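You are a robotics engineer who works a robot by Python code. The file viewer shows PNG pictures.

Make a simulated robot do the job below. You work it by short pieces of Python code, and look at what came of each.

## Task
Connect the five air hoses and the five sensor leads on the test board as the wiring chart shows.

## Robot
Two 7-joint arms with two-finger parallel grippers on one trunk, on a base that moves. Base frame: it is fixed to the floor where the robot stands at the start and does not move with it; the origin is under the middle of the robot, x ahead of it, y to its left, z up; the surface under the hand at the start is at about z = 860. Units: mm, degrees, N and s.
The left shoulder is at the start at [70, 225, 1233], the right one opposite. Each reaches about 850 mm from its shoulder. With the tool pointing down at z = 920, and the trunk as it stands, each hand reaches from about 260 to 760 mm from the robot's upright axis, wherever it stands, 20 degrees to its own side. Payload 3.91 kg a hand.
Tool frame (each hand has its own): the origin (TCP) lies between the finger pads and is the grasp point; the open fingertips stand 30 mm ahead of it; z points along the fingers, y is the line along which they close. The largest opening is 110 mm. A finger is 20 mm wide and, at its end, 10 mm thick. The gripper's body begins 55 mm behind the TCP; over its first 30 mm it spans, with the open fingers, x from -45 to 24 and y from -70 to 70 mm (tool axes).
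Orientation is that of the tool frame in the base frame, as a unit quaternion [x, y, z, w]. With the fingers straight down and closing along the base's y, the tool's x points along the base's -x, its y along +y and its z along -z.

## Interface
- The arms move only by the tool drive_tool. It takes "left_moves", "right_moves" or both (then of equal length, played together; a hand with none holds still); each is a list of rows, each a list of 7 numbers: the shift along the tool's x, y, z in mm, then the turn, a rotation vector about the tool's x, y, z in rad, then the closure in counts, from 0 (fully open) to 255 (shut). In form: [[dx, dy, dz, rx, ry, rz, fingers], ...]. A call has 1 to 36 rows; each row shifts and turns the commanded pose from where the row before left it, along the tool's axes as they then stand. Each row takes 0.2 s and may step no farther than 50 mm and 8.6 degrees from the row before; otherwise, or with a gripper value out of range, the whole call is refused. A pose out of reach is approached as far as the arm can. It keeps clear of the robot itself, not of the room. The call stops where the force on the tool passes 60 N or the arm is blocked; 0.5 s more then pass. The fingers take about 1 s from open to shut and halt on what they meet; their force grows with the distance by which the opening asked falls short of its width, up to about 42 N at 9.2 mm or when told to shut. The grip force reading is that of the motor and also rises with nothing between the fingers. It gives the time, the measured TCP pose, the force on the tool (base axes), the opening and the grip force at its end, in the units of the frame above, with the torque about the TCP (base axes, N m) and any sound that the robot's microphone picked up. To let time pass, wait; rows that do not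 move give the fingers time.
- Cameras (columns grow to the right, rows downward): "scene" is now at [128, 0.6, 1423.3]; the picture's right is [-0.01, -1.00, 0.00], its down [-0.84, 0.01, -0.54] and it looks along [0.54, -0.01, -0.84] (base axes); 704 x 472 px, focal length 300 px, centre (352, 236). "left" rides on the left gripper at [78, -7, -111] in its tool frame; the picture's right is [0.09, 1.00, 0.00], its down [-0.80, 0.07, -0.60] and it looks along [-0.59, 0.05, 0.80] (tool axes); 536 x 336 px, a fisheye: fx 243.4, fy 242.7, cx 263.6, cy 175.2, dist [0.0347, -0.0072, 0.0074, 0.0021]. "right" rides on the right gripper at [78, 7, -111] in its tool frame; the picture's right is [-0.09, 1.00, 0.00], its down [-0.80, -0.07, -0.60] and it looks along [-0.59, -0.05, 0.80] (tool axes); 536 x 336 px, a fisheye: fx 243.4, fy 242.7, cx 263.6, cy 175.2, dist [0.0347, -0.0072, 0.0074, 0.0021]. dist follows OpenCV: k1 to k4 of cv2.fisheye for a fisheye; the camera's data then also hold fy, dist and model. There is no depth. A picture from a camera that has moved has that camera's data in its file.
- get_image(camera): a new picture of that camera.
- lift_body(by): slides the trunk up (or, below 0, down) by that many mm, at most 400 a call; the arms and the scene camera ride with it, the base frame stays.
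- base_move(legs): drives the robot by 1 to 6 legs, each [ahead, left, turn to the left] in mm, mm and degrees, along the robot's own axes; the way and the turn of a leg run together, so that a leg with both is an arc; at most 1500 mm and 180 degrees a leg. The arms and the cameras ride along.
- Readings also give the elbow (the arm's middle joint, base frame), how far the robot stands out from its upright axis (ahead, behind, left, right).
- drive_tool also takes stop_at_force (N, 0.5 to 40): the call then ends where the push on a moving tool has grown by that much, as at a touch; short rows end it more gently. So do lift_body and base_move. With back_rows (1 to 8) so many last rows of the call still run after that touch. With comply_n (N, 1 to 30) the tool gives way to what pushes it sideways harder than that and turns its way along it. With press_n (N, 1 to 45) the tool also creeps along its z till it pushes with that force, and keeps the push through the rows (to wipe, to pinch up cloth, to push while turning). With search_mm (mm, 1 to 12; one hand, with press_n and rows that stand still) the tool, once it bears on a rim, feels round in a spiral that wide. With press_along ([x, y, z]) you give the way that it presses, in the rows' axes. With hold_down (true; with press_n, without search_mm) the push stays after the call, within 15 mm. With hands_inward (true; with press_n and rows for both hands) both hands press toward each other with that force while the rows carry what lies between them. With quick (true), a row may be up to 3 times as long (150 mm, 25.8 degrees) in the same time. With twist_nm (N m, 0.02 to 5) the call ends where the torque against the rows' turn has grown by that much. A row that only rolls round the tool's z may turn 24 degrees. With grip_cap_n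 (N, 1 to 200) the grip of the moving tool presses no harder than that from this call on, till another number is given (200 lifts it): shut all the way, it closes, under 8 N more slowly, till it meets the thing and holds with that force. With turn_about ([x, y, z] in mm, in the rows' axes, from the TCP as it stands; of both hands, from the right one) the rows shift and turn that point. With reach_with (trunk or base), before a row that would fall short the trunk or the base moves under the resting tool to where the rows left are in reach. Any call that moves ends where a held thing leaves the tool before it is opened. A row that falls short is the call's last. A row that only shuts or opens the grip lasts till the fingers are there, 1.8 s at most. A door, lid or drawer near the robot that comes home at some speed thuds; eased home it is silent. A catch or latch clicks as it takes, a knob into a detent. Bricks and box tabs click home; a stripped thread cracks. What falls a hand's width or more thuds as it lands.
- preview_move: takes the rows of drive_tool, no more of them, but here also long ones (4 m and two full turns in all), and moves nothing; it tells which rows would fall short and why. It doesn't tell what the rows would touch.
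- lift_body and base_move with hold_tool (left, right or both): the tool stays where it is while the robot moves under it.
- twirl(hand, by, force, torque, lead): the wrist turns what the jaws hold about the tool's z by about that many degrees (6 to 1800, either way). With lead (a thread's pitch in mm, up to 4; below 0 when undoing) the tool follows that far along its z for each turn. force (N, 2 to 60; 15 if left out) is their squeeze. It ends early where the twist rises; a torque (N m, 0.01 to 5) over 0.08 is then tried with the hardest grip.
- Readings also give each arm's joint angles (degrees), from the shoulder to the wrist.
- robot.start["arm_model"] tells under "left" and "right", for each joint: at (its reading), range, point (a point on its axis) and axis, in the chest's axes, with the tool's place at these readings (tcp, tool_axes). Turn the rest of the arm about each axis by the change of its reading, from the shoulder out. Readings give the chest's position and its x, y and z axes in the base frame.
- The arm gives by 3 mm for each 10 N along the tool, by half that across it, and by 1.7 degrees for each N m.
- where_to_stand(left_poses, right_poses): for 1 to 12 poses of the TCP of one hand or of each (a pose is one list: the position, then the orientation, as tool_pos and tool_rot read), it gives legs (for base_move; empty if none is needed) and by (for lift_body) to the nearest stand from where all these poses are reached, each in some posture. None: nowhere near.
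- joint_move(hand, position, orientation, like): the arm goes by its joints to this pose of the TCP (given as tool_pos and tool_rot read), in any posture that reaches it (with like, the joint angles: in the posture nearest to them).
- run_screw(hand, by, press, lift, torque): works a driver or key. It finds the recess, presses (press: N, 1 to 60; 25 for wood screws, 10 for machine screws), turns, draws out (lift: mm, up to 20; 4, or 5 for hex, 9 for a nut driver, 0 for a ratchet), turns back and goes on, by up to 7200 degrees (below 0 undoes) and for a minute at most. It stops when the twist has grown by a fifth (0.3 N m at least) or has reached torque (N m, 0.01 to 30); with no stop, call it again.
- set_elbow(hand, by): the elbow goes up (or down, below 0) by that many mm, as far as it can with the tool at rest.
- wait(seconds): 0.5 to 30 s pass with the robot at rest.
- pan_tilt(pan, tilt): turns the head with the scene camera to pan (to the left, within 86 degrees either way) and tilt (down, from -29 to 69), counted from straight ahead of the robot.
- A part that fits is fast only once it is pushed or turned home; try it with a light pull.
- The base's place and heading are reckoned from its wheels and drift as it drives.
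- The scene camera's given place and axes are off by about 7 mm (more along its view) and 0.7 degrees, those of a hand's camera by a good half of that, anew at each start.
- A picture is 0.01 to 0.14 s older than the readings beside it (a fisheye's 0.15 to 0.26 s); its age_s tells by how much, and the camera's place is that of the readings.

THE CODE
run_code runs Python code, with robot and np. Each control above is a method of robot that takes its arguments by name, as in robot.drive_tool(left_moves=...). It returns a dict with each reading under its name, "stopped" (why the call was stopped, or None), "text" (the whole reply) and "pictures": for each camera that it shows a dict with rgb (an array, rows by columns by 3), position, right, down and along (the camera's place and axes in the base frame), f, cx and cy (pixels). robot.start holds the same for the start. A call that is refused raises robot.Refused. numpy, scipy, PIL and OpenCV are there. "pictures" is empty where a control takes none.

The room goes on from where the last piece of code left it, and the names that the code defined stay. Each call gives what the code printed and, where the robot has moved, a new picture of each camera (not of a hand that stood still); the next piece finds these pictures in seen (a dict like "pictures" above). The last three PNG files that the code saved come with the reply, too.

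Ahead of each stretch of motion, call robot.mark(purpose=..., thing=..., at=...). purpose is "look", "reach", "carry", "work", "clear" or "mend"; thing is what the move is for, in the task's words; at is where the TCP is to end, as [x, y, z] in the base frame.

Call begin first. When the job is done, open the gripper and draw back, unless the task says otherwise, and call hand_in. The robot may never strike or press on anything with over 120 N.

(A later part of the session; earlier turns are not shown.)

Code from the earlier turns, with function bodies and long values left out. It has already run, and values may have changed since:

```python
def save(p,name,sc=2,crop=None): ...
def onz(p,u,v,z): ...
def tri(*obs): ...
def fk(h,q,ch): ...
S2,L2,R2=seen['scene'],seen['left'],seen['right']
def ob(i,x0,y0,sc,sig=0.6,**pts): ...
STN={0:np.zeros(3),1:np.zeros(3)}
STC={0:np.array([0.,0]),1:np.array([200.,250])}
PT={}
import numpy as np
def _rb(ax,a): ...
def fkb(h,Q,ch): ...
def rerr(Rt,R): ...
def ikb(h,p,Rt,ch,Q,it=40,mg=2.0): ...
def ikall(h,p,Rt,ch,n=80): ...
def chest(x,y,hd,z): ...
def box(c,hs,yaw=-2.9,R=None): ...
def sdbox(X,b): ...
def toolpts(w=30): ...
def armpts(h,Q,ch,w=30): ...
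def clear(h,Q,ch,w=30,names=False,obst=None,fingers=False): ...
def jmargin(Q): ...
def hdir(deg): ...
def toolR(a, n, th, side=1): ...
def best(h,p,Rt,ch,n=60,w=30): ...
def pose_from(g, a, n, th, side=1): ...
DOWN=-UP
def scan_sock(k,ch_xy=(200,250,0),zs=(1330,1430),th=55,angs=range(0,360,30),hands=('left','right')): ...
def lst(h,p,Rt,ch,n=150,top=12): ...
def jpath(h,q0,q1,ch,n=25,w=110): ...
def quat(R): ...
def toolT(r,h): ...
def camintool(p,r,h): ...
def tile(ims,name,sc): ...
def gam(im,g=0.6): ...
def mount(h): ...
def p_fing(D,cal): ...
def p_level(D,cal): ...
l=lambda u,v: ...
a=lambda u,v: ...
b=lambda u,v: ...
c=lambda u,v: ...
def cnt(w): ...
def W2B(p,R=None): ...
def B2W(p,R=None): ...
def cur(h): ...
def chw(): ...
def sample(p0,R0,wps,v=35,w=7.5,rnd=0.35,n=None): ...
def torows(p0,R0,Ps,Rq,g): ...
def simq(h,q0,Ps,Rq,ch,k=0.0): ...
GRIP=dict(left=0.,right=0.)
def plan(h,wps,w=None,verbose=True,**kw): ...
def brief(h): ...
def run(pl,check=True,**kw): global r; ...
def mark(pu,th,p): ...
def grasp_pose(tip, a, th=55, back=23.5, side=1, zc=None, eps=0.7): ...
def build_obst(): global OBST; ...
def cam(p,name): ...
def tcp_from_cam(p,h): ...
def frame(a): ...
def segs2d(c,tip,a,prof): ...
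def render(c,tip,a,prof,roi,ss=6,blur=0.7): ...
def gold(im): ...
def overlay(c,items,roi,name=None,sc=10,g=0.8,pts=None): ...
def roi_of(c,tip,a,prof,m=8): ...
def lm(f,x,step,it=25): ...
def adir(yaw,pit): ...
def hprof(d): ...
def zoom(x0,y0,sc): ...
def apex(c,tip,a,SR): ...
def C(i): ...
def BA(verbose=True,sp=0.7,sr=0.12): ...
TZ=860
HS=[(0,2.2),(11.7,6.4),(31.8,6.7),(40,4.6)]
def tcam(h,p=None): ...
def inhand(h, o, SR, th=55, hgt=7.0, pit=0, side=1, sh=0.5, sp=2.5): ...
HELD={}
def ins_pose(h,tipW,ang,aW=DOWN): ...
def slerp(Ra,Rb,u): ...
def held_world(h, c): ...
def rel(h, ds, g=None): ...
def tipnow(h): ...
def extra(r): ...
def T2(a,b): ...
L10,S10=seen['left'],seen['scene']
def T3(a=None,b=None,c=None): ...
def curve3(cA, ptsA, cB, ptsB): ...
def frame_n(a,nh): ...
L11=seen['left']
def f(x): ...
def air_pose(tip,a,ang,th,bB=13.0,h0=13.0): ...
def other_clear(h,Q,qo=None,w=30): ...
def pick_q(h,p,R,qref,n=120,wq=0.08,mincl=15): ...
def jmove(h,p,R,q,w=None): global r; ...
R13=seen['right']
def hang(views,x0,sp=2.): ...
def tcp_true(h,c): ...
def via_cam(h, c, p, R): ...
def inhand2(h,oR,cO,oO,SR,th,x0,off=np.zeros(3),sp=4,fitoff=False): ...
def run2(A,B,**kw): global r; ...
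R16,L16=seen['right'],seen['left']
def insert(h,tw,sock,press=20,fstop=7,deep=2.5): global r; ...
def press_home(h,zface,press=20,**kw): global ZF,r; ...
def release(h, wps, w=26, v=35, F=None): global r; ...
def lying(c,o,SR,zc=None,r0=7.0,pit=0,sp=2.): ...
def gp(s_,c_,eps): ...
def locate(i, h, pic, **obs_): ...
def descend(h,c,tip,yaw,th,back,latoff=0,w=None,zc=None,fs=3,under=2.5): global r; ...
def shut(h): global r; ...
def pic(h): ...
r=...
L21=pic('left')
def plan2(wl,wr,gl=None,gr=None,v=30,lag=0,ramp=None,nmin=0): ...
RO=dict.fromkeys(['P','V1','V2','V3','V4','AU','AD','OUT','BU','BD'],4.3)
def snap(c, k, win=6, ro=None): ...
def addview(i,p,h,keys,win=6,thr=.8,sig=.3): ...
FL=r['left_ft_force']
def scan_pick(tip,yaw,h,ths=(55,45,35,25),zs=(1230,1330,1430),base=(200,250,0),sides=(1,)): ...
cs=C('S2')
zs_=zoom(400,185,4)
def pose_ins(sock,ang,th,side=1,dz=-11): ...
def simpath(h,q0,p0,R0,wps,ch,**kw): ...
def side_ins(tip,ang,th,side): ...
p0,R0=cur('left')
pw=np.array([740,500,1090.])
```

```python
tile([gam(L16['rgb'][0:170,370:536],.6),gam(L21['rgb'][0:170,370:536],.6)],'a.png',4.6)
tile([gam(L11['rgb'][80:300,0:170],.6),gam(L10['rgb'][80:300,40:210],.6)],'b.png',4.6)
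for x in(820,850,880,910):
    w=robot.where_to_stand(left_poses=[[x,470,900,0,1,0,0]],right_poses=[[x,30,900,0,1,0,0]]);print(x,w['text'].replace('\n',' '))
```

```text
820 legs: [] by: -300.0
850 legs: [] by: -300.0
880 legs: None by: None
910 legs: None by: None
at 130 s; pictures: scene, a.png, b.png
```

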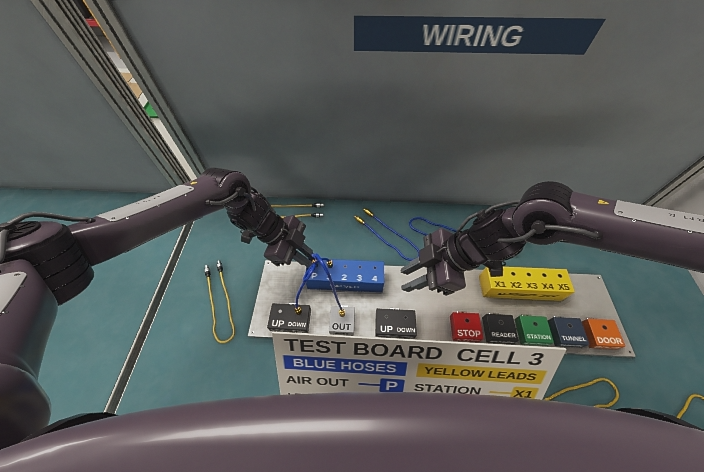

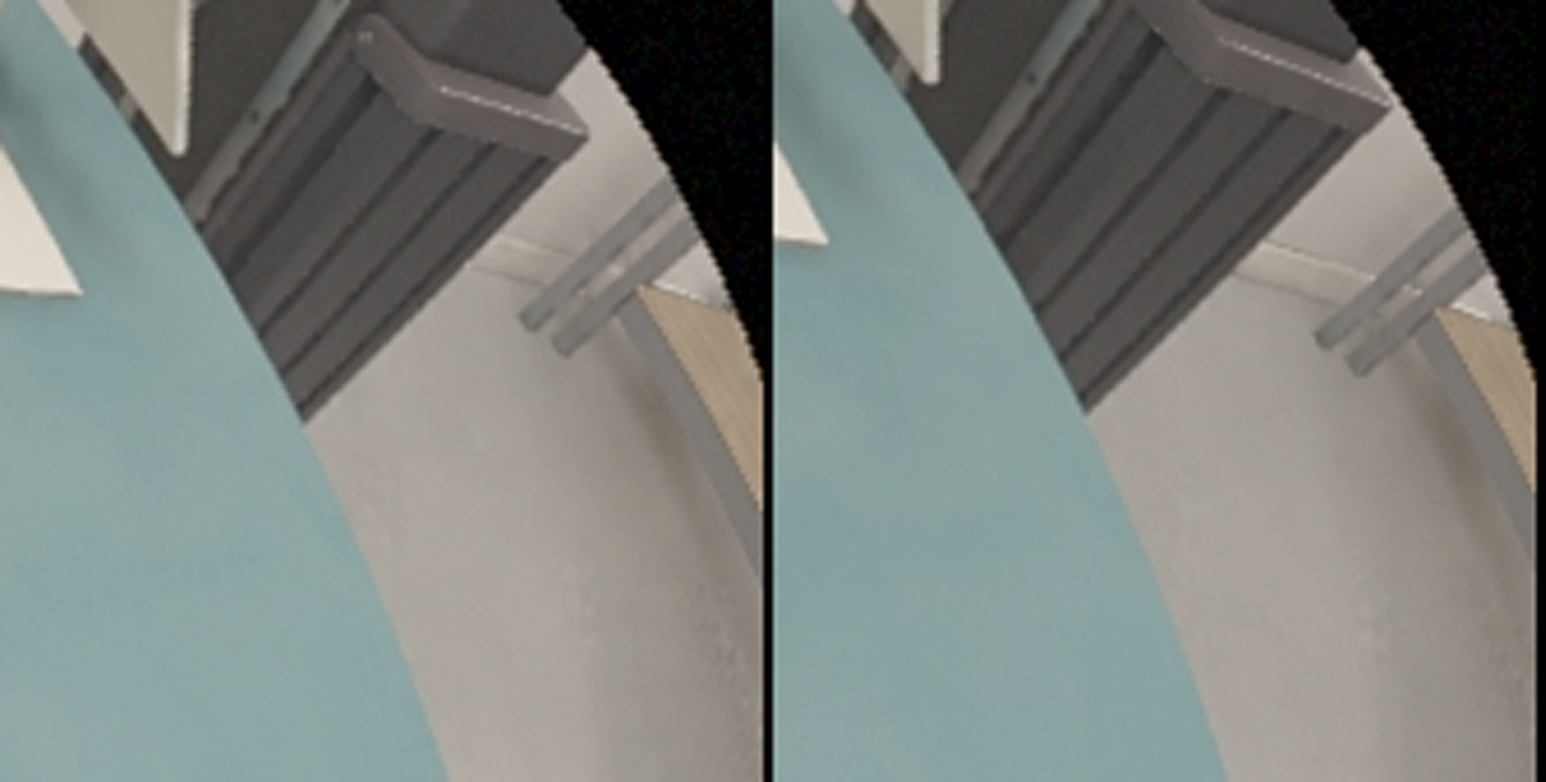

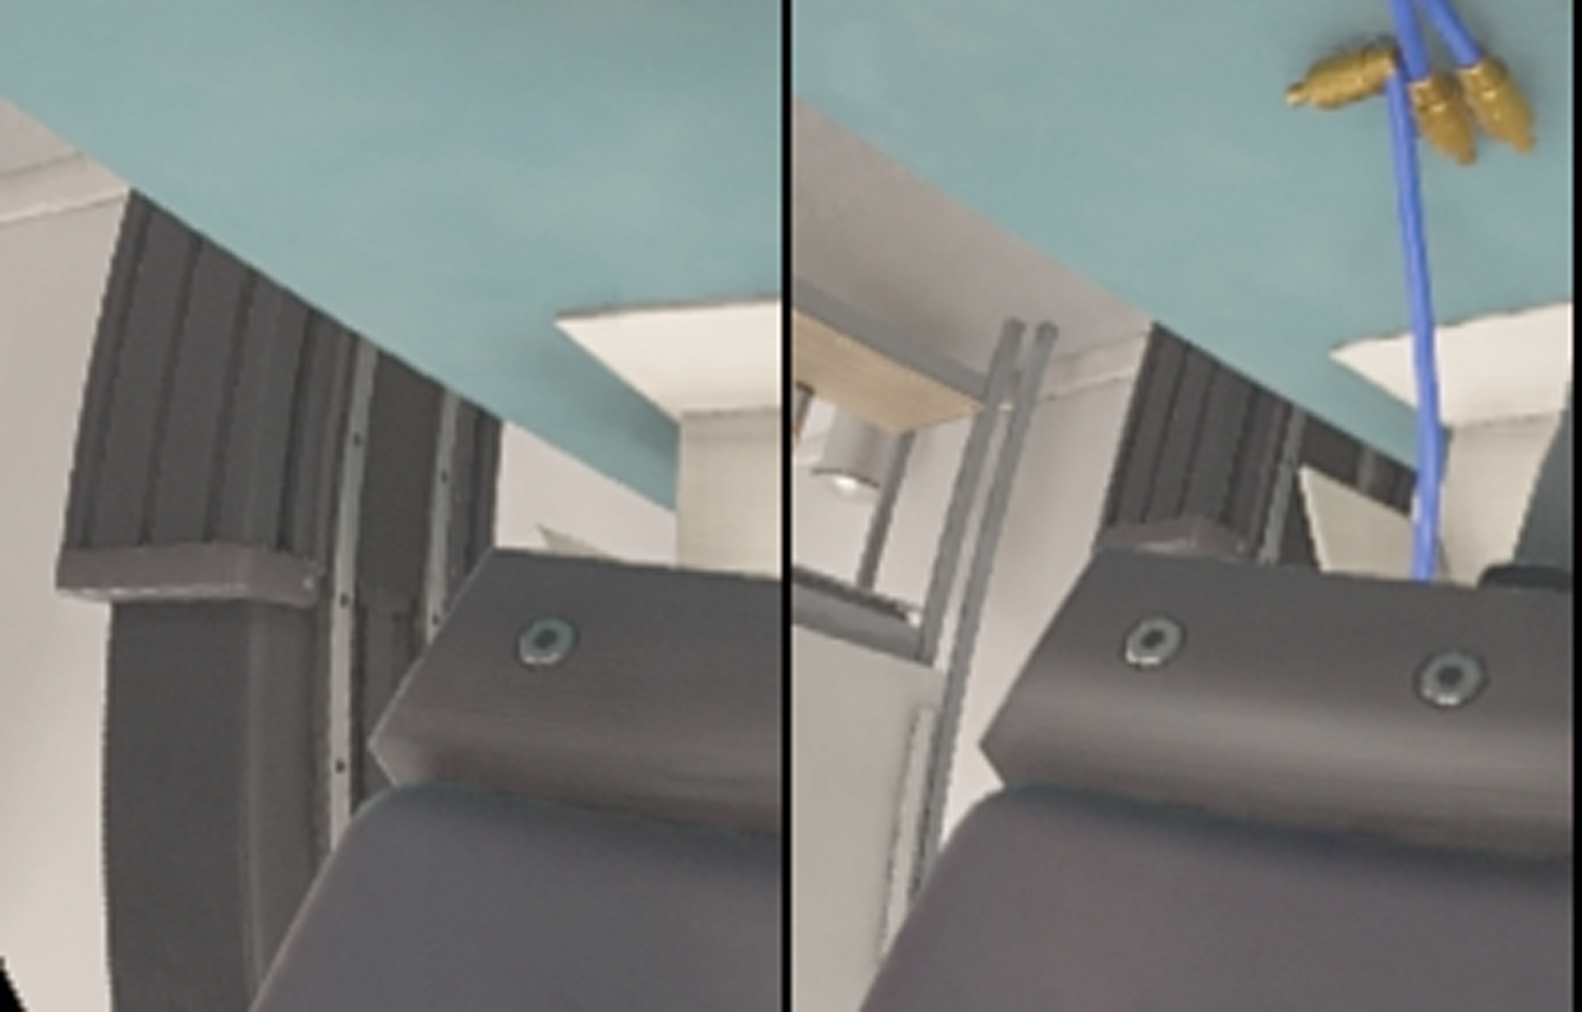

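```python
c16,c21,c11,c10=[cam(x,'left') for x in(L16,L21,L11,L10)]
z16=zoom(370,0,4.6);z21=zoom(370-168,0,4.6);z11=zoom(0,80,4.6);z10=zoom(40-172,80,4.6)
print('collar screw',tri((c16,*z16((366,38))[0]),(c11,*z11((308,580))[0]),(c10,*z10((1242,545))[0])))
print('rail screw',tri((c16,*z16((256,116))[0]),(c21,*z21((1032,76))[0]),(c11,*z11((357,440))[0]),(c10,*z10((1287,465))[0])))
print('collar back',tri((c16,*z16((586,132))[0]),(c21,*z21((1388,102))[0]),(c11,*z11((58,588))[0])))
for u in((300,420),(130,130),(440,740)): print('edge',onz(c16,*z16(u)[0],860))
for u in((130,190),(500,420)): print('edge',onz(c11,*z11(u)[0],860))
```

```text
collar screw (array([140.1, 295.7, 909.6]), [1.8, 1.2, 3.0])
rail screw (array([143.3, 277.9, 854.5]), [1.4, 1.7, 0.8, 0.8])
collar back (array([ 24.3, 323.6, 916.2]), [1.6, 2.1, 0.5])
edge [235.8 425.  860. ]
edge [228.4 304.8 860. ]
edge [240.4 521.9 860. ]
edge [238.  474.1 860. ]
edge [226.9 301.1 860. ]
at 130 s; pictures: none, as the robot has not moved
```

```python
for zt in(1430,1380,1340):
  for th in(15,22):
    ch=chest(245,250,0,zt);print(zt,th)
    pg,Rg=grasp_pose([803,463,867],hdir(-121),th=th,back=13+20*np.cos(np.radians(th)),side=-1)
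    pw=np.array([715,490,1090.]);q=simpath('left',r['left_joint angles'],p0,R0,[(pw,slerp(R0,Rg,.6))],chw())
    q=simpath('left',q,pw+[45,0,zt-1430],slerp(R0,Rg,.6),[(pg+[0,0,30],Rg),(pg,Rg)],ch)
    ph,Rh=side_ins([735,340,1215],115,th,-1)
    q=simpath('left',q,pg,Rg,[(pg+[-10,0,90],Rg),(np.array([740,480,1130.]),slerp(Rg,Rh,.5)),(ph,Rh)],ch)
    pi,Ri=pose_ins(PT['AU'],95,th,-1)
    q=simpath('left',q,ph,Rh,[(np.array([660,520,1100.]),Ri),(pi+[0,20,60],Ri),(pi,Ri)],ch)
scan_pick((881,250),47,'right',base=(245,250,0),zs=(1340,1380,1430),ths=(55,));scan_pick((750,-123),-112,'right',base=(245,250,0),zs=(1340,1380,1430),sides=(1,-1))
```

```text
1430 15
  sim 7 ok True clear 90 man@0 jm 5 [ 79  46 -90  73 -79  18   2]
  sim 8 ok True clear 65 wall@7 jm 6 [  64    6 -135   12  -47   49   -1]
  sim 23 ok True clear 67 wall@0 jm 10 [  60   77  -81  121   -8   17 -112]
  sim 15 ok True clear 25 board@14 jm 22 [  32   60  -98   76    4   58 -150]
1430 22
  sim 7 ok True clear 90 man@0 jm 5 [ 79  45 -91  69 -79  23  -1]
  sim 8 ok False clear 59 wall@6 jm 0 [  62    7 -146    9  -28   65   16]
  sim 23 ok False clear -0 wall@11 jm 0 [  73   -4 -132    2  -84  114 -172]
  sim 15 ok False clear 37 board@14 jm 0 [  14   61  -64   81  -31   46 -171]
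1380 15
  sim 7 ok True clear 90 man@0 jm 5 [ 79  46 -90  73 -79  18   2]
  sim 7 ok True clear 65 wall@6 jm 6 [  70   16 -108   25  -67   26  -17]
  sim 23 ok True clear 67 wall@0 jm 11 [  80   80  -92  125   -9   18 -104]
  sim 15 ok True clear 25 board@14 jm 20 [  46   67 -112   88   11   54 -143]
1380 22
  sim 7 ok True clear 90 man@0 jm 5 [ 79  45 -91  69 -79  23  -1]
  sim 7 ok True clear 59 wall@6 jm 6 [  69    9 -132   15  -56   55   -8]
  sim 23 ok True clear 60 wall@1 jm 6 [  78   78  -83  125  -22   15 -102]
  sim 15 ok True clear 37 board@14 jm 20 [  46   71 -107   94   -2   46 -150]
1340 15
  sim 7 ok True clear 90 man@0 jm 5 [ 79  46 -90  73 -79  18   2]
  sim 6 ok True clear 65 wall@5 jm 6 [  74   23 -102   38  -71   20  -14]
  sim 23 ok True clear 67 wall@0 jm 7 [ 84  81 -89 126 -14  18 -99]
  sim 15 ok True clear 25 board@14 jm 19 [  52   74 -114   97    6   53 -144]
1340 22
  sim 7 ok True clear 90 man@0 jm 5 [ 79  45 -91  69 -79  23  -1]
  sim 6 ok True clear 57 wall@4 jm 5 [  74   14 -116   20  -71   42  -20]
  sim 23 ok True clear 58 wall@0 jm 5 [ 86  79 -84 126 -25  17 -96]
  sim 15 ok True clear 37 board@14 jm 19 [  55   77 -112  102   -5   45 -149]
right (881, 250) 47 side 1 th 55 1340: 23table/20 [72, 26, -126, 72, 11, -5, -91] | 1380: 23table/20 [66, 22, -126, 63, 14, -2, -91] | 1430: 23table/42 [45, 20, -91, 50, 0, 7, -121]
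right (750, -123) -112 side 1 th 55 1340: 21chart/9 [55, 6, -40, 12, -70, -100, 15] | 1380: 23table/8 [54, -11, 138, 11, -47, 79, 92]
right (750, -123) -112 side 1 th 45 1340: 31chart/2 [61, -17, 74, 29, 81, 25, -161] | 1380: 25chart/19 [46, 12, -35, 28, -63, -95, 6] | 1430: 27chart/24 [38, 6, -43, 27, 26, -89, -70]
right (750, -123) -112 side 1 th 35 1340: 50board/5 [81, 12, -137, 47, -78, 8, 61] | 1380: 50board/4 [74, 7, -142, 36, -74, 14, 60] | 1430: 46chart/29 [42, 15, -36, 32, -51, -82, -4]
right (750, -123) -112 side 1 th 25 1340: 41ybox/10 [84, 24, -129, 59, -73, 3, 60] | 1380: 41ybox/14 [79, 20, -133, 51, -68, 6, 60] | 1430: 17chart/29 [35, 20, -26, 43, -55, -80, -6]
right (750, -123) -112 side -1 th 55 1340: -2table/14 [65, -8, 113, 16, 68, 71, 13] | 1380: -2table/15 [42, 5, -57, 24, 40, -99, 99]
right (750, -123) -112 side -1 th 45 1340: 25table/2 [60, -17, 73, 28, 82, 24, 19] | 1380: 25table/14 [63, -8, 102, 17, 69, 50, 14] | 1430: 25table/23 [39, 11, -41, 32, -11, -91, 143]
right (750, -123) -112 side -1 th 35 1340: 43ybox/5 [81, 12, -137, 47, -78, 9, -119] | 1380: 43ybox/5 [55, -16, 63, 32, 78, 4, 18] | 1430: 21chart/25 [37, 2, -26, 27, 56, -78, 75]
right (750, -123) -112 side -1 th 25 1340: 35ybox/13 [86, 23, -133, 60, -71, 7, -118] | 1380: 35ybox/12 [76, 21, -125, 49, -72, 0, -124] | 1430: 35ybox/15 [67, 15, -122, 32, -69, 0, -131]
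at 130 s; pictures: none, as the robot has not moved
```

```python
th3=17
pg,Rg=grasp_pose([803,463,867],hdir(-121),th=th3,back=13+20*np.cos(np.radians(th3)),side=-1)
p0,R0=cur('left');pw=np.array([715,490,1090.])
mark('clear','air hose 2 in P',pw)
if run(release('left',[(pw,slerp(R0,Rg,.6))],w=27,F=FL)):
    mark('reach','air hose 3, first end',pg)
    r=robot.base_move(legs=[[45,0,0]]);print(r['stopped'],r['robot x, y, heading'])
    r=robot.lift_body(by=-60);print(r['stopped']);brief('left');brief('right')
    ST=2;STN[2]=np.zeros(3);STC[2]=np.array(r['robot x, y, heading'][:2])
```

```text
plan 7 rows ok True clear 90 man@0 jm 5 qend [ 79  46 -90  72 -79  19   1]
left t 132.4 stop None pos [ 713.6  487.3 1090.9] F [-1.2, -0.5, -1.3] w 27.5 gf 0.0 q [ 83  47 -97  76 -75  21   5] elb [481.9, 681.4, 1405.0] chest z 1434.9 {}
  err [-1.4 -2.7  0.9] rot [ 0.7 -0.   0.3]
None [243.5, 255.4, -0.2]
None
left t 135.3 stop None pos [ 760.   487.5 1032.1] F [-0.1, 0.3, 0.3] w 27.5 gf 0.0 q [ 83  47 -97  76 -75  21   5] elb [532.5, 680.4, 1346.8] chest z 1374.5 {}
right t 135.3 stop None pos [633.7 130.6 999.4] F [0.6, -0.4, 0.1] w 28.7 gf 0.1 q [  72   62 -100  116  -43    3   50] elb [460.7, -230.9, 1321.7] chest z 1374.5 {}
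at 135 s; pictures: scene, right, left
```

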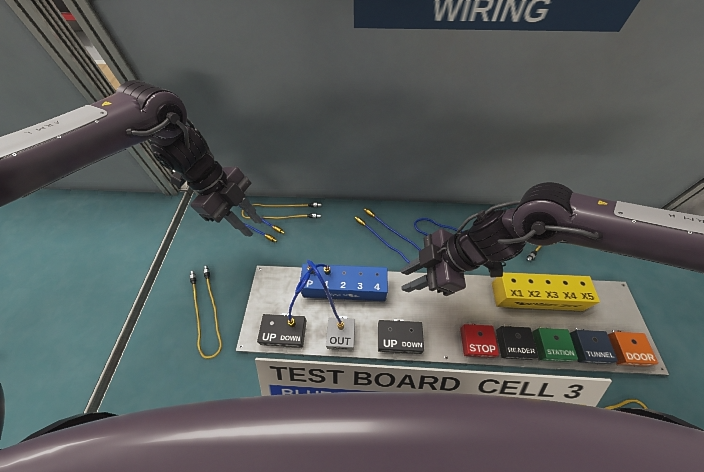

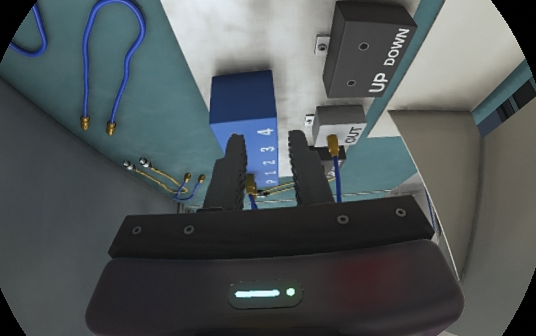

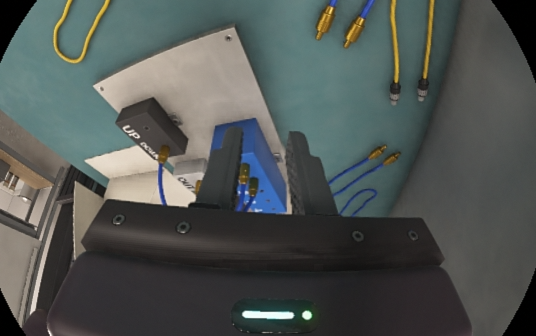

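```python
Sa,La,Ra=seen['scene'],seen['left'],seen['right']
for k in('X1','X2','X3','X4','X5','STOP','READER','STATION','TUNNEL','DOOR'): RO[k]=5.8
addview('S25',Sa,'scene',['V2','V3','V4','X1','X2','X3','X4','X5','STOP','STATION','DOOR'],3,sig=.5)
addview('R25',Ra,'right',['BU','BD','V4','V3'],8);addview('L25',La,'left',['AU'],8)
save(gam(La['rgb'],.8),'a.png',5,(80,0,450,120));save(Sa,'b.png',10,(225,185,335,250))
```

```text
S25 V2 [0.6, 0.0] q6.0; V3 [1.0, 0.2] q10.4; V4 [0.9, 0.0] q18.0; X1 [1.3, 0.7] q63.9; X2 [1.4, 0.8] q61.6; X3 [1.6, 0.8] q70.5; X4 [1.6, 0.8] q55.2; X5 [1.7, 0.8] q59.8; STOP [1.0, 0.7] q11.9; STATION [1.7, 1.1] q7.8; DOOR [1.7, 1.2] q46.0
R25 BU [-0.1, 0.5] q9.5; BD [0.6, 1.3] q12.0; V4 [-0.5, 1.3] q0.5; V3 [1.5, 3.7] q0.3
L25 AU [0.1, 0.3] q4.1
at 135 s; pictures: a.png, b.png
```

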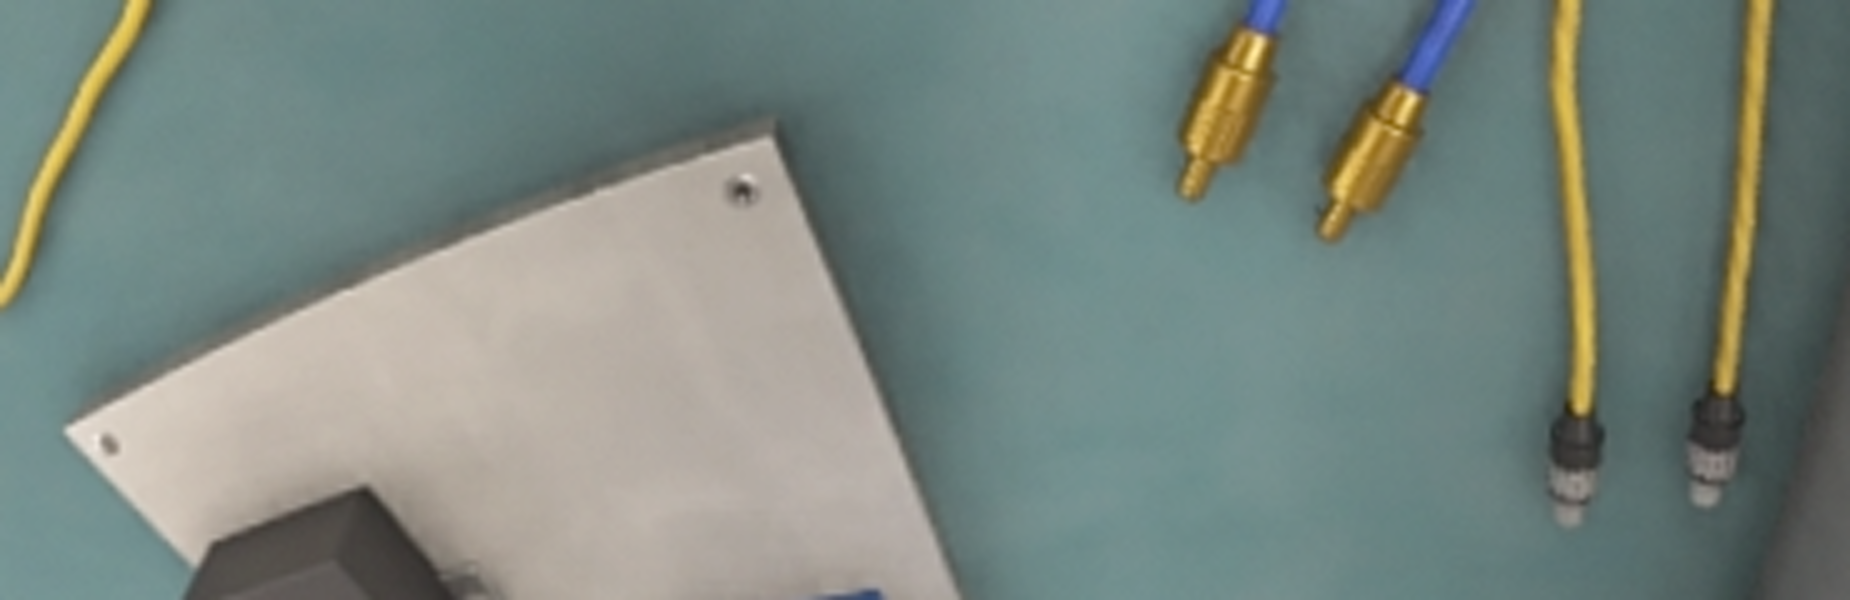

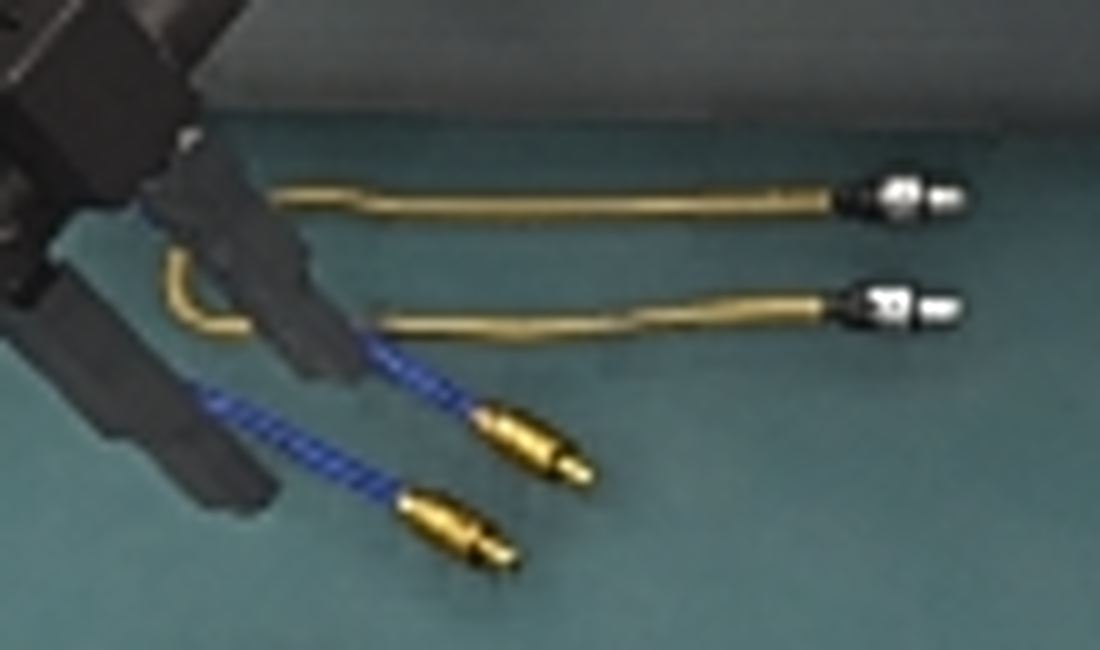

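```python
ob('L25',80,0,5,sBL=(741,190),bBL=(775,135),sFL=(109,444),bFL=(66,431),sig=.35)
BA(sp=1.2,sr=.2)
tile([gam(L2['rgb'][135:180,215:275],.7),gam(S2['rgb'][190:235,222:282],.7)],'a.png',13)
tile([gam(R13['rgb'][20:120,20:150],.7),gam(R16['rgb'][60:160,0:130],.7)],'b.png',6)
cL=C('L25');z=zoom(80,0,5)
t3b,y3b,_=lying(cL,z((1190,197),(1208,150),(1243,65),(1258,30)),HS,sp=1)
t3a,y3a,_=lying(cL,z((1328,237),(1348,195),(1390,120),(1410,86)),HS,sp=1)
for n_,(u,v) in dict(Da=((1568,523),(1580,415)),Db=((1704,505),(1724,393))).items(): print(n_,onz(cL,*z(u)[0],868),onz(cL,*z(v)[0],868))
print('wall',onz(cL,*z((1850,250))[0],860),onz(cL,*z((1752,600))[0],860))
```

```text
scene [-4.97, -0.48, 3.88, -0.17, -0.6, -0.01] sd [1.66, 1.81, 1.39, 0.17, 0.16, 0.14]
left [0.15, 0.06, 5.64, -0.11, -0.15, 0.07] sd [0.35, 0.34, 0.51, 0.09, 0.09, 0.1]
right [-2.14, 0.03, -3.41, 0.17, -0.06, 0.41] sd [0.46, 0.41, 0.61, 0.12, 0.12, 0.11]
{0: [-1.11, 0.36, 0.08], 1: [0.0, 0.0, 0.0], 2: [0.14, -1.18, 0.22]} nz rms [0.45, 0.52, 0.72, 0.06, 0.09, 0.07]
L24 rms 0.16 [0.8, -0.1, -1.01, -0.0, 0.04, 0.0] []
S25 rms 0.12 [-0.18, 0.03, 0.2, 0.0, -0.07, 0.02] []
R25 rms 0.10 [0.09, -0.31, -0.32, 0.02, 0.05, -0.02] []
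L25 rms 0.33 [-0.01, -0.07, -0.2, 0.07, -0.03, 0.0] []
sd AD [0.5 0.7 0.6]
lying [ 803.   464.3  866.8 -121.3   -0. ] res [ 0.1 -0.9 -0.5  2.1 -0.2  0.8  0.6 -1.8 -0.2 -0. ]
lying [ 829.7  447.3  866.4 -122.9   -0.9] res [-0.5  0.1 -0.3  2.2  0.5 -0.4  0.4 -1.7 -0.5 -0.9]
Da [886.3 347.8 868. ] [887.4 385.6 868. ]
Db [926.6 347.4 868. ] [926.6 386.7 868. ]
wall [960.7 420.9 860. ] [955.2 293.8 860. ]
at 135 s; pictures: a.png, b.png
```

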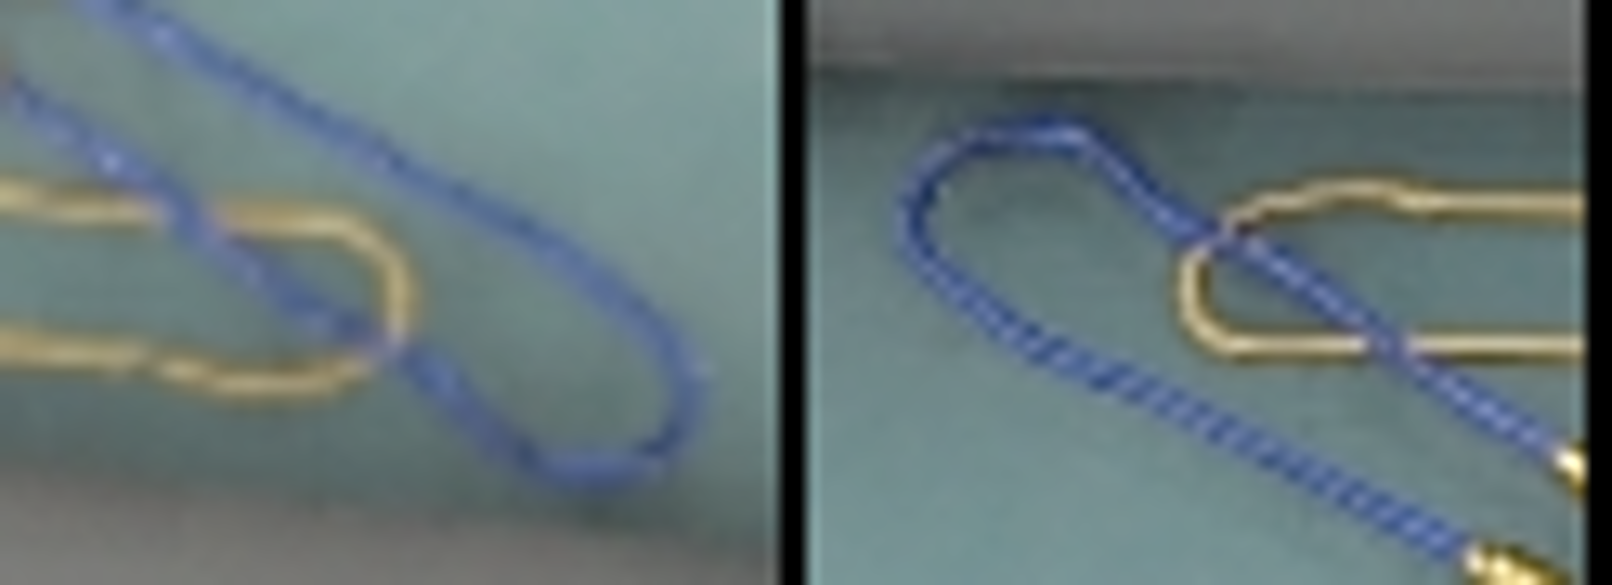

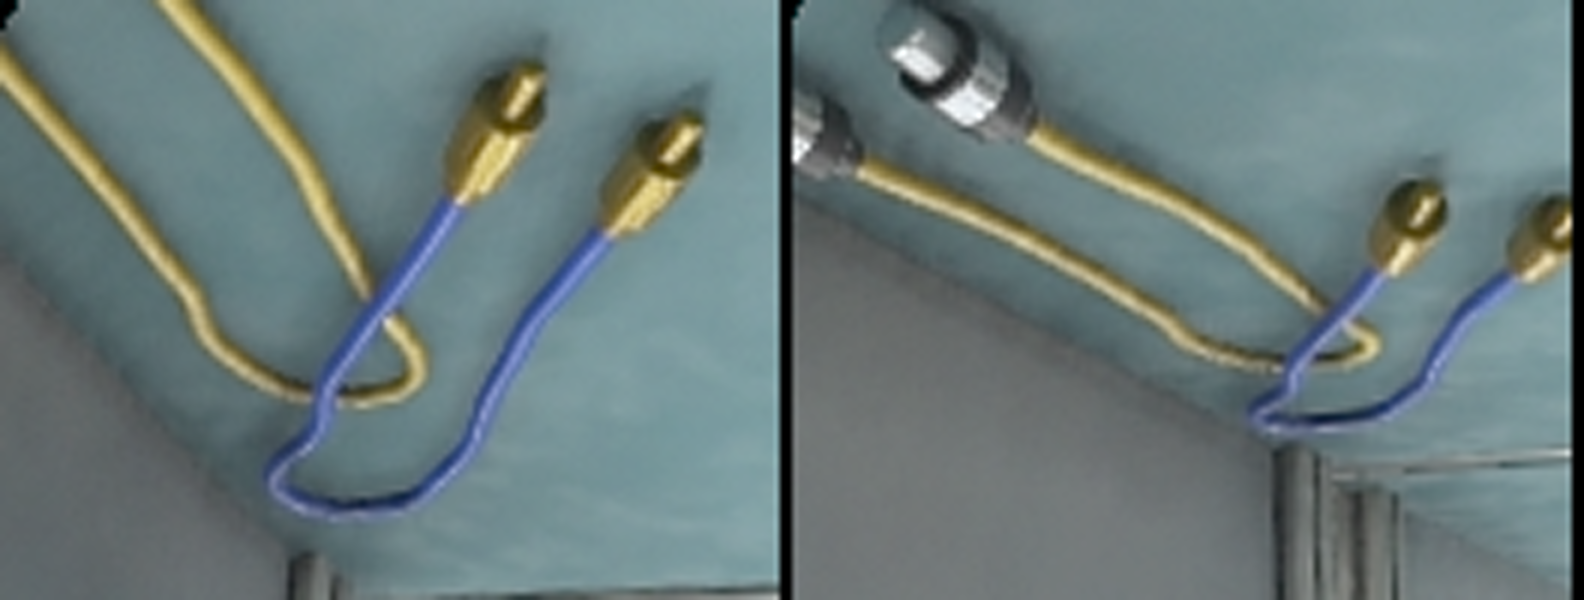

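```python
def descend(h,c,tip,yaw,th,back,latoff=0,w=None,zc=None,fs=3,under=2.5,side=1):
    global r
    a=hdir(yaw);lt=np.array([a[1],-a[0],0]);g0=grasp_pose(tip+latoff*lt,a,th=th,back=back,eps=0,zc=zc,side=side);pg,Rg=via_cam(h,c,*g0)
    pg[2]=(pg[2]+g0[0][2])/2
    p0,R0=cur(h);H=p0[2]-pg[2];zs=[z_ for z_ in(45,38,31,24,19,14.5,10.5,7,4.5,2.8,1.4,0,-1.2,-under) if z_<H-1.5]
    Ps=np.array([pg+[0,0,z_] for z_ in zs]);Ps[0,:2]=(Ps[0,:2]*2+p0[:2])/3;Rq=[slerp(R0,Rg,.6)]+[Rg]*(len(zs)-1)
    g=GRIP[h] if w is None else cnt(w)
    r=robot.drive_tool(**{h+'_moves':torows(p0,R0,Ps,Rq,g)},stop_at_force=fs);GRIP[h]=g
    p,R=cur(h);cz=(p+R@np.array([-10*side,0,30]))[2];print('corner z %.1f'%cz,r[h+'_ft_force'],(r['stopped'] or 'no stop')[:18],'xy err',(p-pg)[:2],np.round(r[h+'_joint angles']));return cz-(TZ if zc is None else zc)
def bk(th,bB=13.2): return bB+20*np.cos(np.radians(th))
pg,Rg=grasp_pose(t3b,hdir(y3b),th=th3,back=bk(th3),side=-1,eps=24)
pl=plan('left',[(pg+[-8,0,40],Rg),(pg,Rg)],w=25,v=30);run(pl)
La=pic('left');save(gam(La['rgb'],.8),'a.png',9,(195,95,335,220))
```

```text
plan 6 rows ok True clear 63 wall@5 jm 10 qend [  75   19 -112   33  -67   30  -14]
left t 138.0 stop None pos [816.9 490.9 913.7] F [0.6, 1.1, -0.1] w 25.4 gf 0.0 q [  75   22 -112   37  -66   29  -12] elb [587.1, 567.1, 1295.5] chest z 1376.4 {}
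  err [-2.4 -0.4 -1.9] rot [ 0.1  0.1 -0.2]
at 138 s; pictures: scene, left, a.png
```

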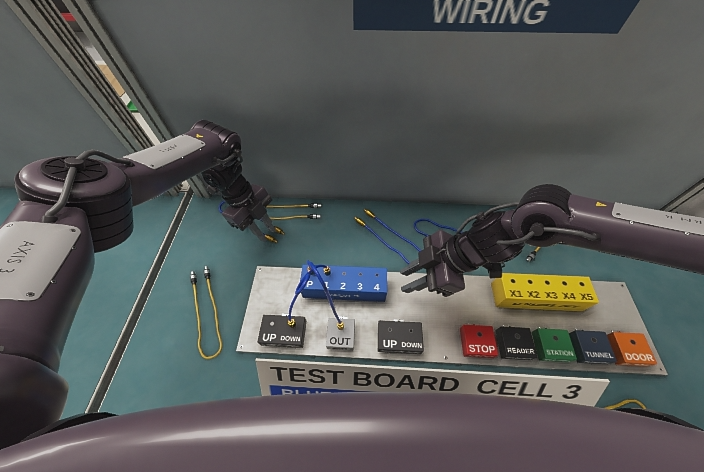

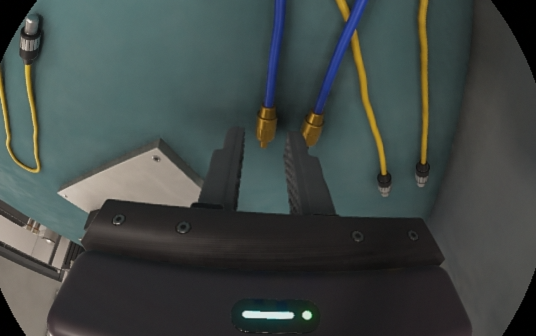

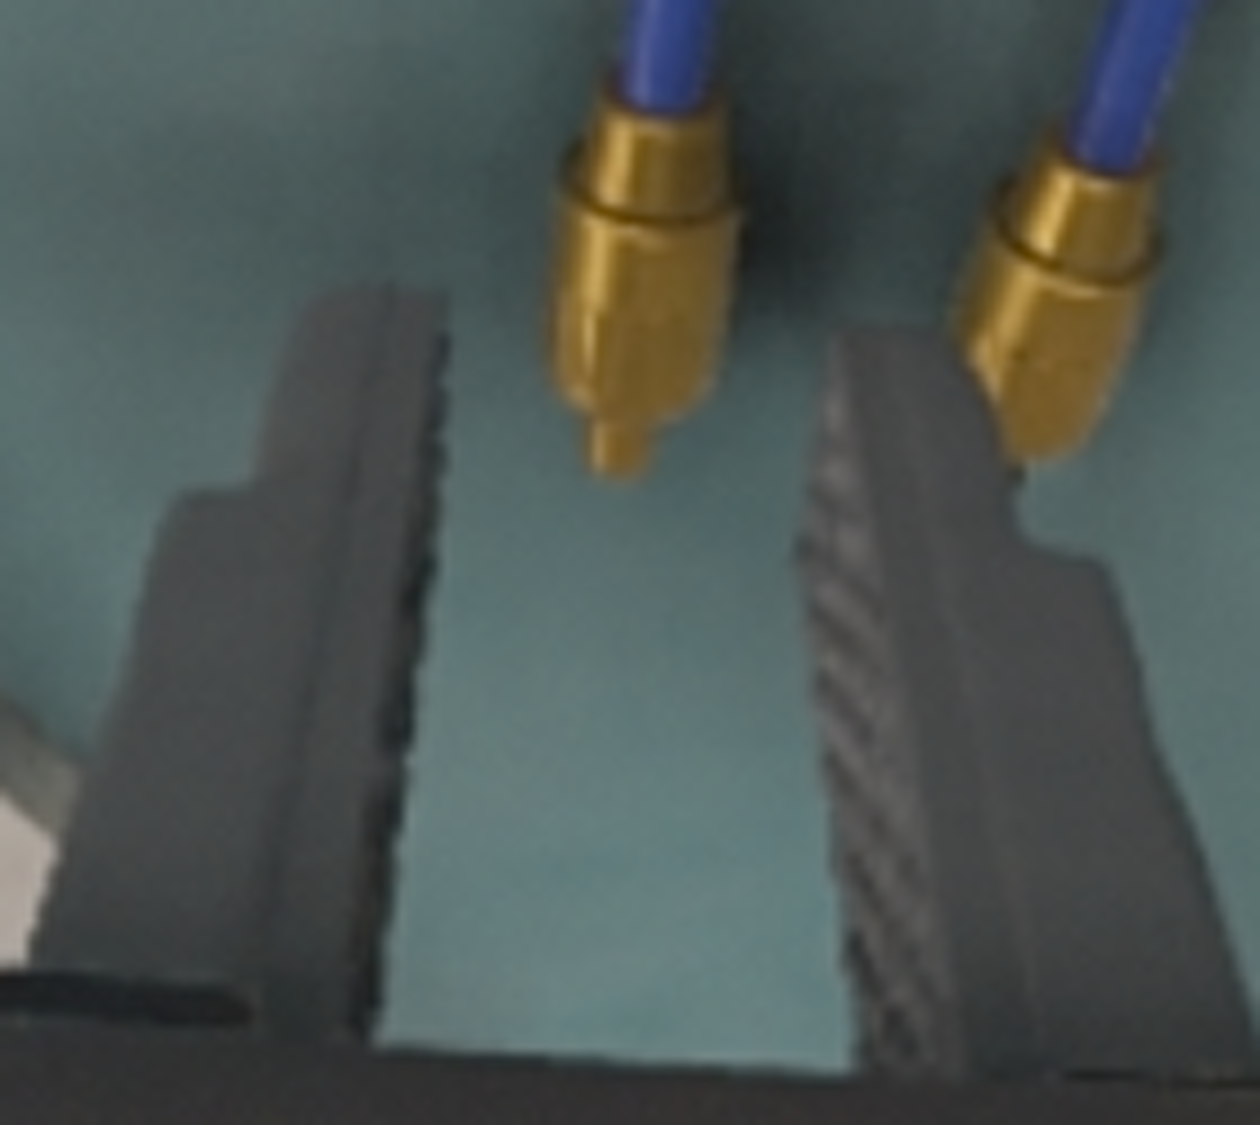

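```python
cL=cam(La,'left');t_,y_,_=lying(cL,zoom(195,95,9)((616,487),(624,425),(648,222),(660,113)),HS,sp=1)
hz=descend('left',cL,(t_+t3b)/2,(y_+y3b)/2,th3,bk(th3),side=-1)
if hz<2.5: shut('left')
Lb=pic('left');save(gam(Lb['rgb'],.7),'a.png',12,(225,100,305,190))
```

```text
lying [ 801.9  465.8  867.8 -121.5    1.3] res [ 0.1 -0.2  0.  -1.1 -0.2  0.5  0.1  0.5  0.5  1.3]
corner z 861.6 [0.3, 0.1, -0.2] stopped in row 10  xy err [ 1.1 -0.6] [  74.   18. -116.   31.  -62.   34.  -11.]
shut 12.5 41.2 [0.4, 0.0, 0.5]
at 141 s; pictures: scene, left, a.png
```

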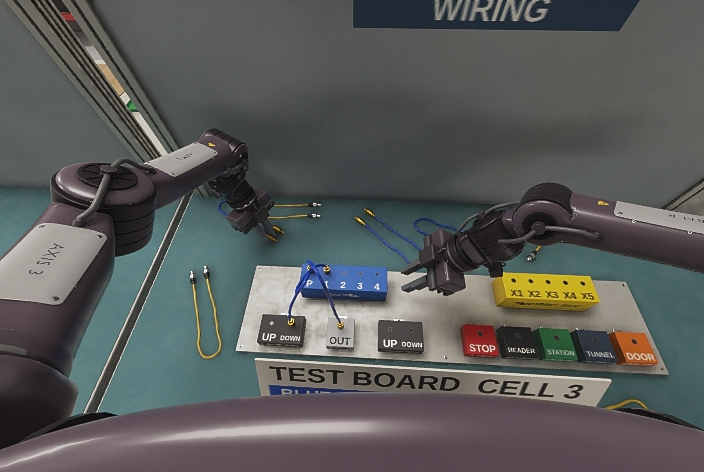

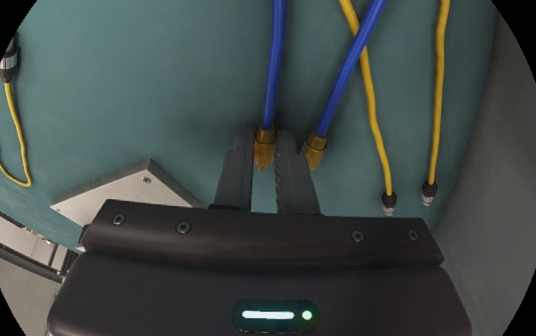

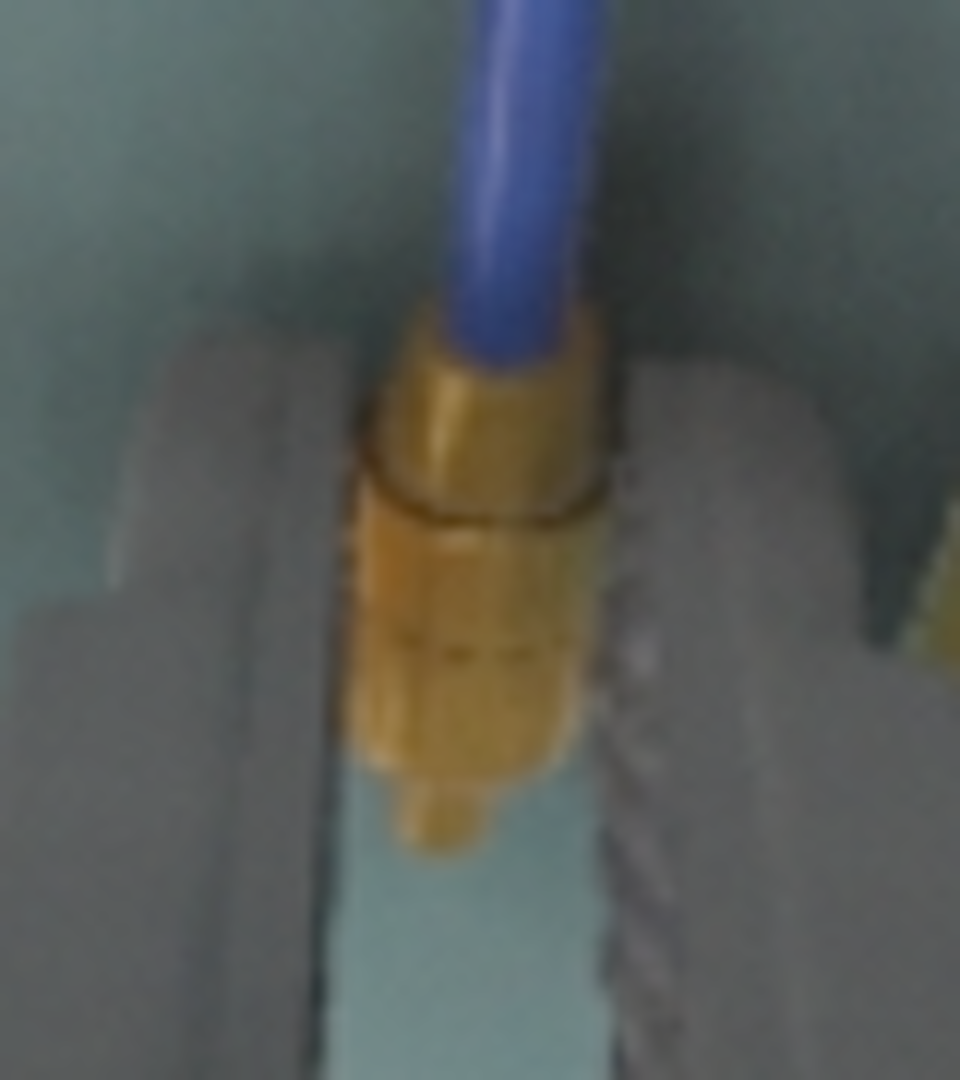

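```python
HELD['left']=inhand('left',zoom(225,100,12)((441,855),(452,786),(484,524),(503,372)),HS,th=th3,side=-1,pit=0,sp=1.5);print(HELD['left'])
p0,R0=cur('left')
for pos,ang in(([780,390,1210],110),([780,390,1210],95)):
    ph,Rh=ins_pose('left',pos,ang)
    pl=plan('left',[(p0+[-5,5,100],R0),(np.array([785,490,1150.]),slerp(R0,Rh,.5)),(ph,Rh)],v=30,ramp=4)
```

```text
inhand [31.6  7.   0.2  0.6 -0.2] res [ 0.2  0.2 -0.2 -0.6 -0.1  0.3  0.   0.   0.1  0.4  0.2 -0.1]
(array([-22.3,   0.2,  32.3]), array([-1. , -0. ,  0.3]))
plan 27 rows ok True clear 63 wall@0 jm 15 qend [  93   76 -104  109  -12   35 -105]
plan 28 rows ok True clear 63 wall@0 jm 15 qend [  94   67 -104   96  -17   53 -112]
at 141 s; pictures: none, as the robot has not moved
```

```python
ph,Rh=ins_pose('left',[785,395,1210],112)
pl=plan('left',[(p0+[-5,5,100],R0),(np.array([785,490,1150.]),slerp(R0,Rh,.5)),(ph,Rh)],v=30,ramp=4)
mark('carry','air hose 3, to hand its free plug over',ph)
run(pl);robot.wait(seconds=4)
Sa,Ra=pic('scene'),pic('right');save(Sa,'a.png',5,(200,90,400,330));save(gam(Ra['rgb'],.8),'b.png',5,(60,60,320,260))
```

```text
plan 26 rows ok True clear 63 wall@0 jm 15 qend [  93   76 -104  109  -11   33 -104]
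left t 147.0 stop None pos [ 773.6  420.6 1239.8] F [-0.4, 0.3, -0.5] w 12.5 gf 42.6 q [  90   78 -101  110  -12   33 -105] elb [395.0, 762.9, 1369.8] chest z 1373.0 {}
  err [-2.4  2.6 -0.7] rot [-0.2 -0.4  0.2]
at 151 s; pictures: scene, left, a.png, b.png
```

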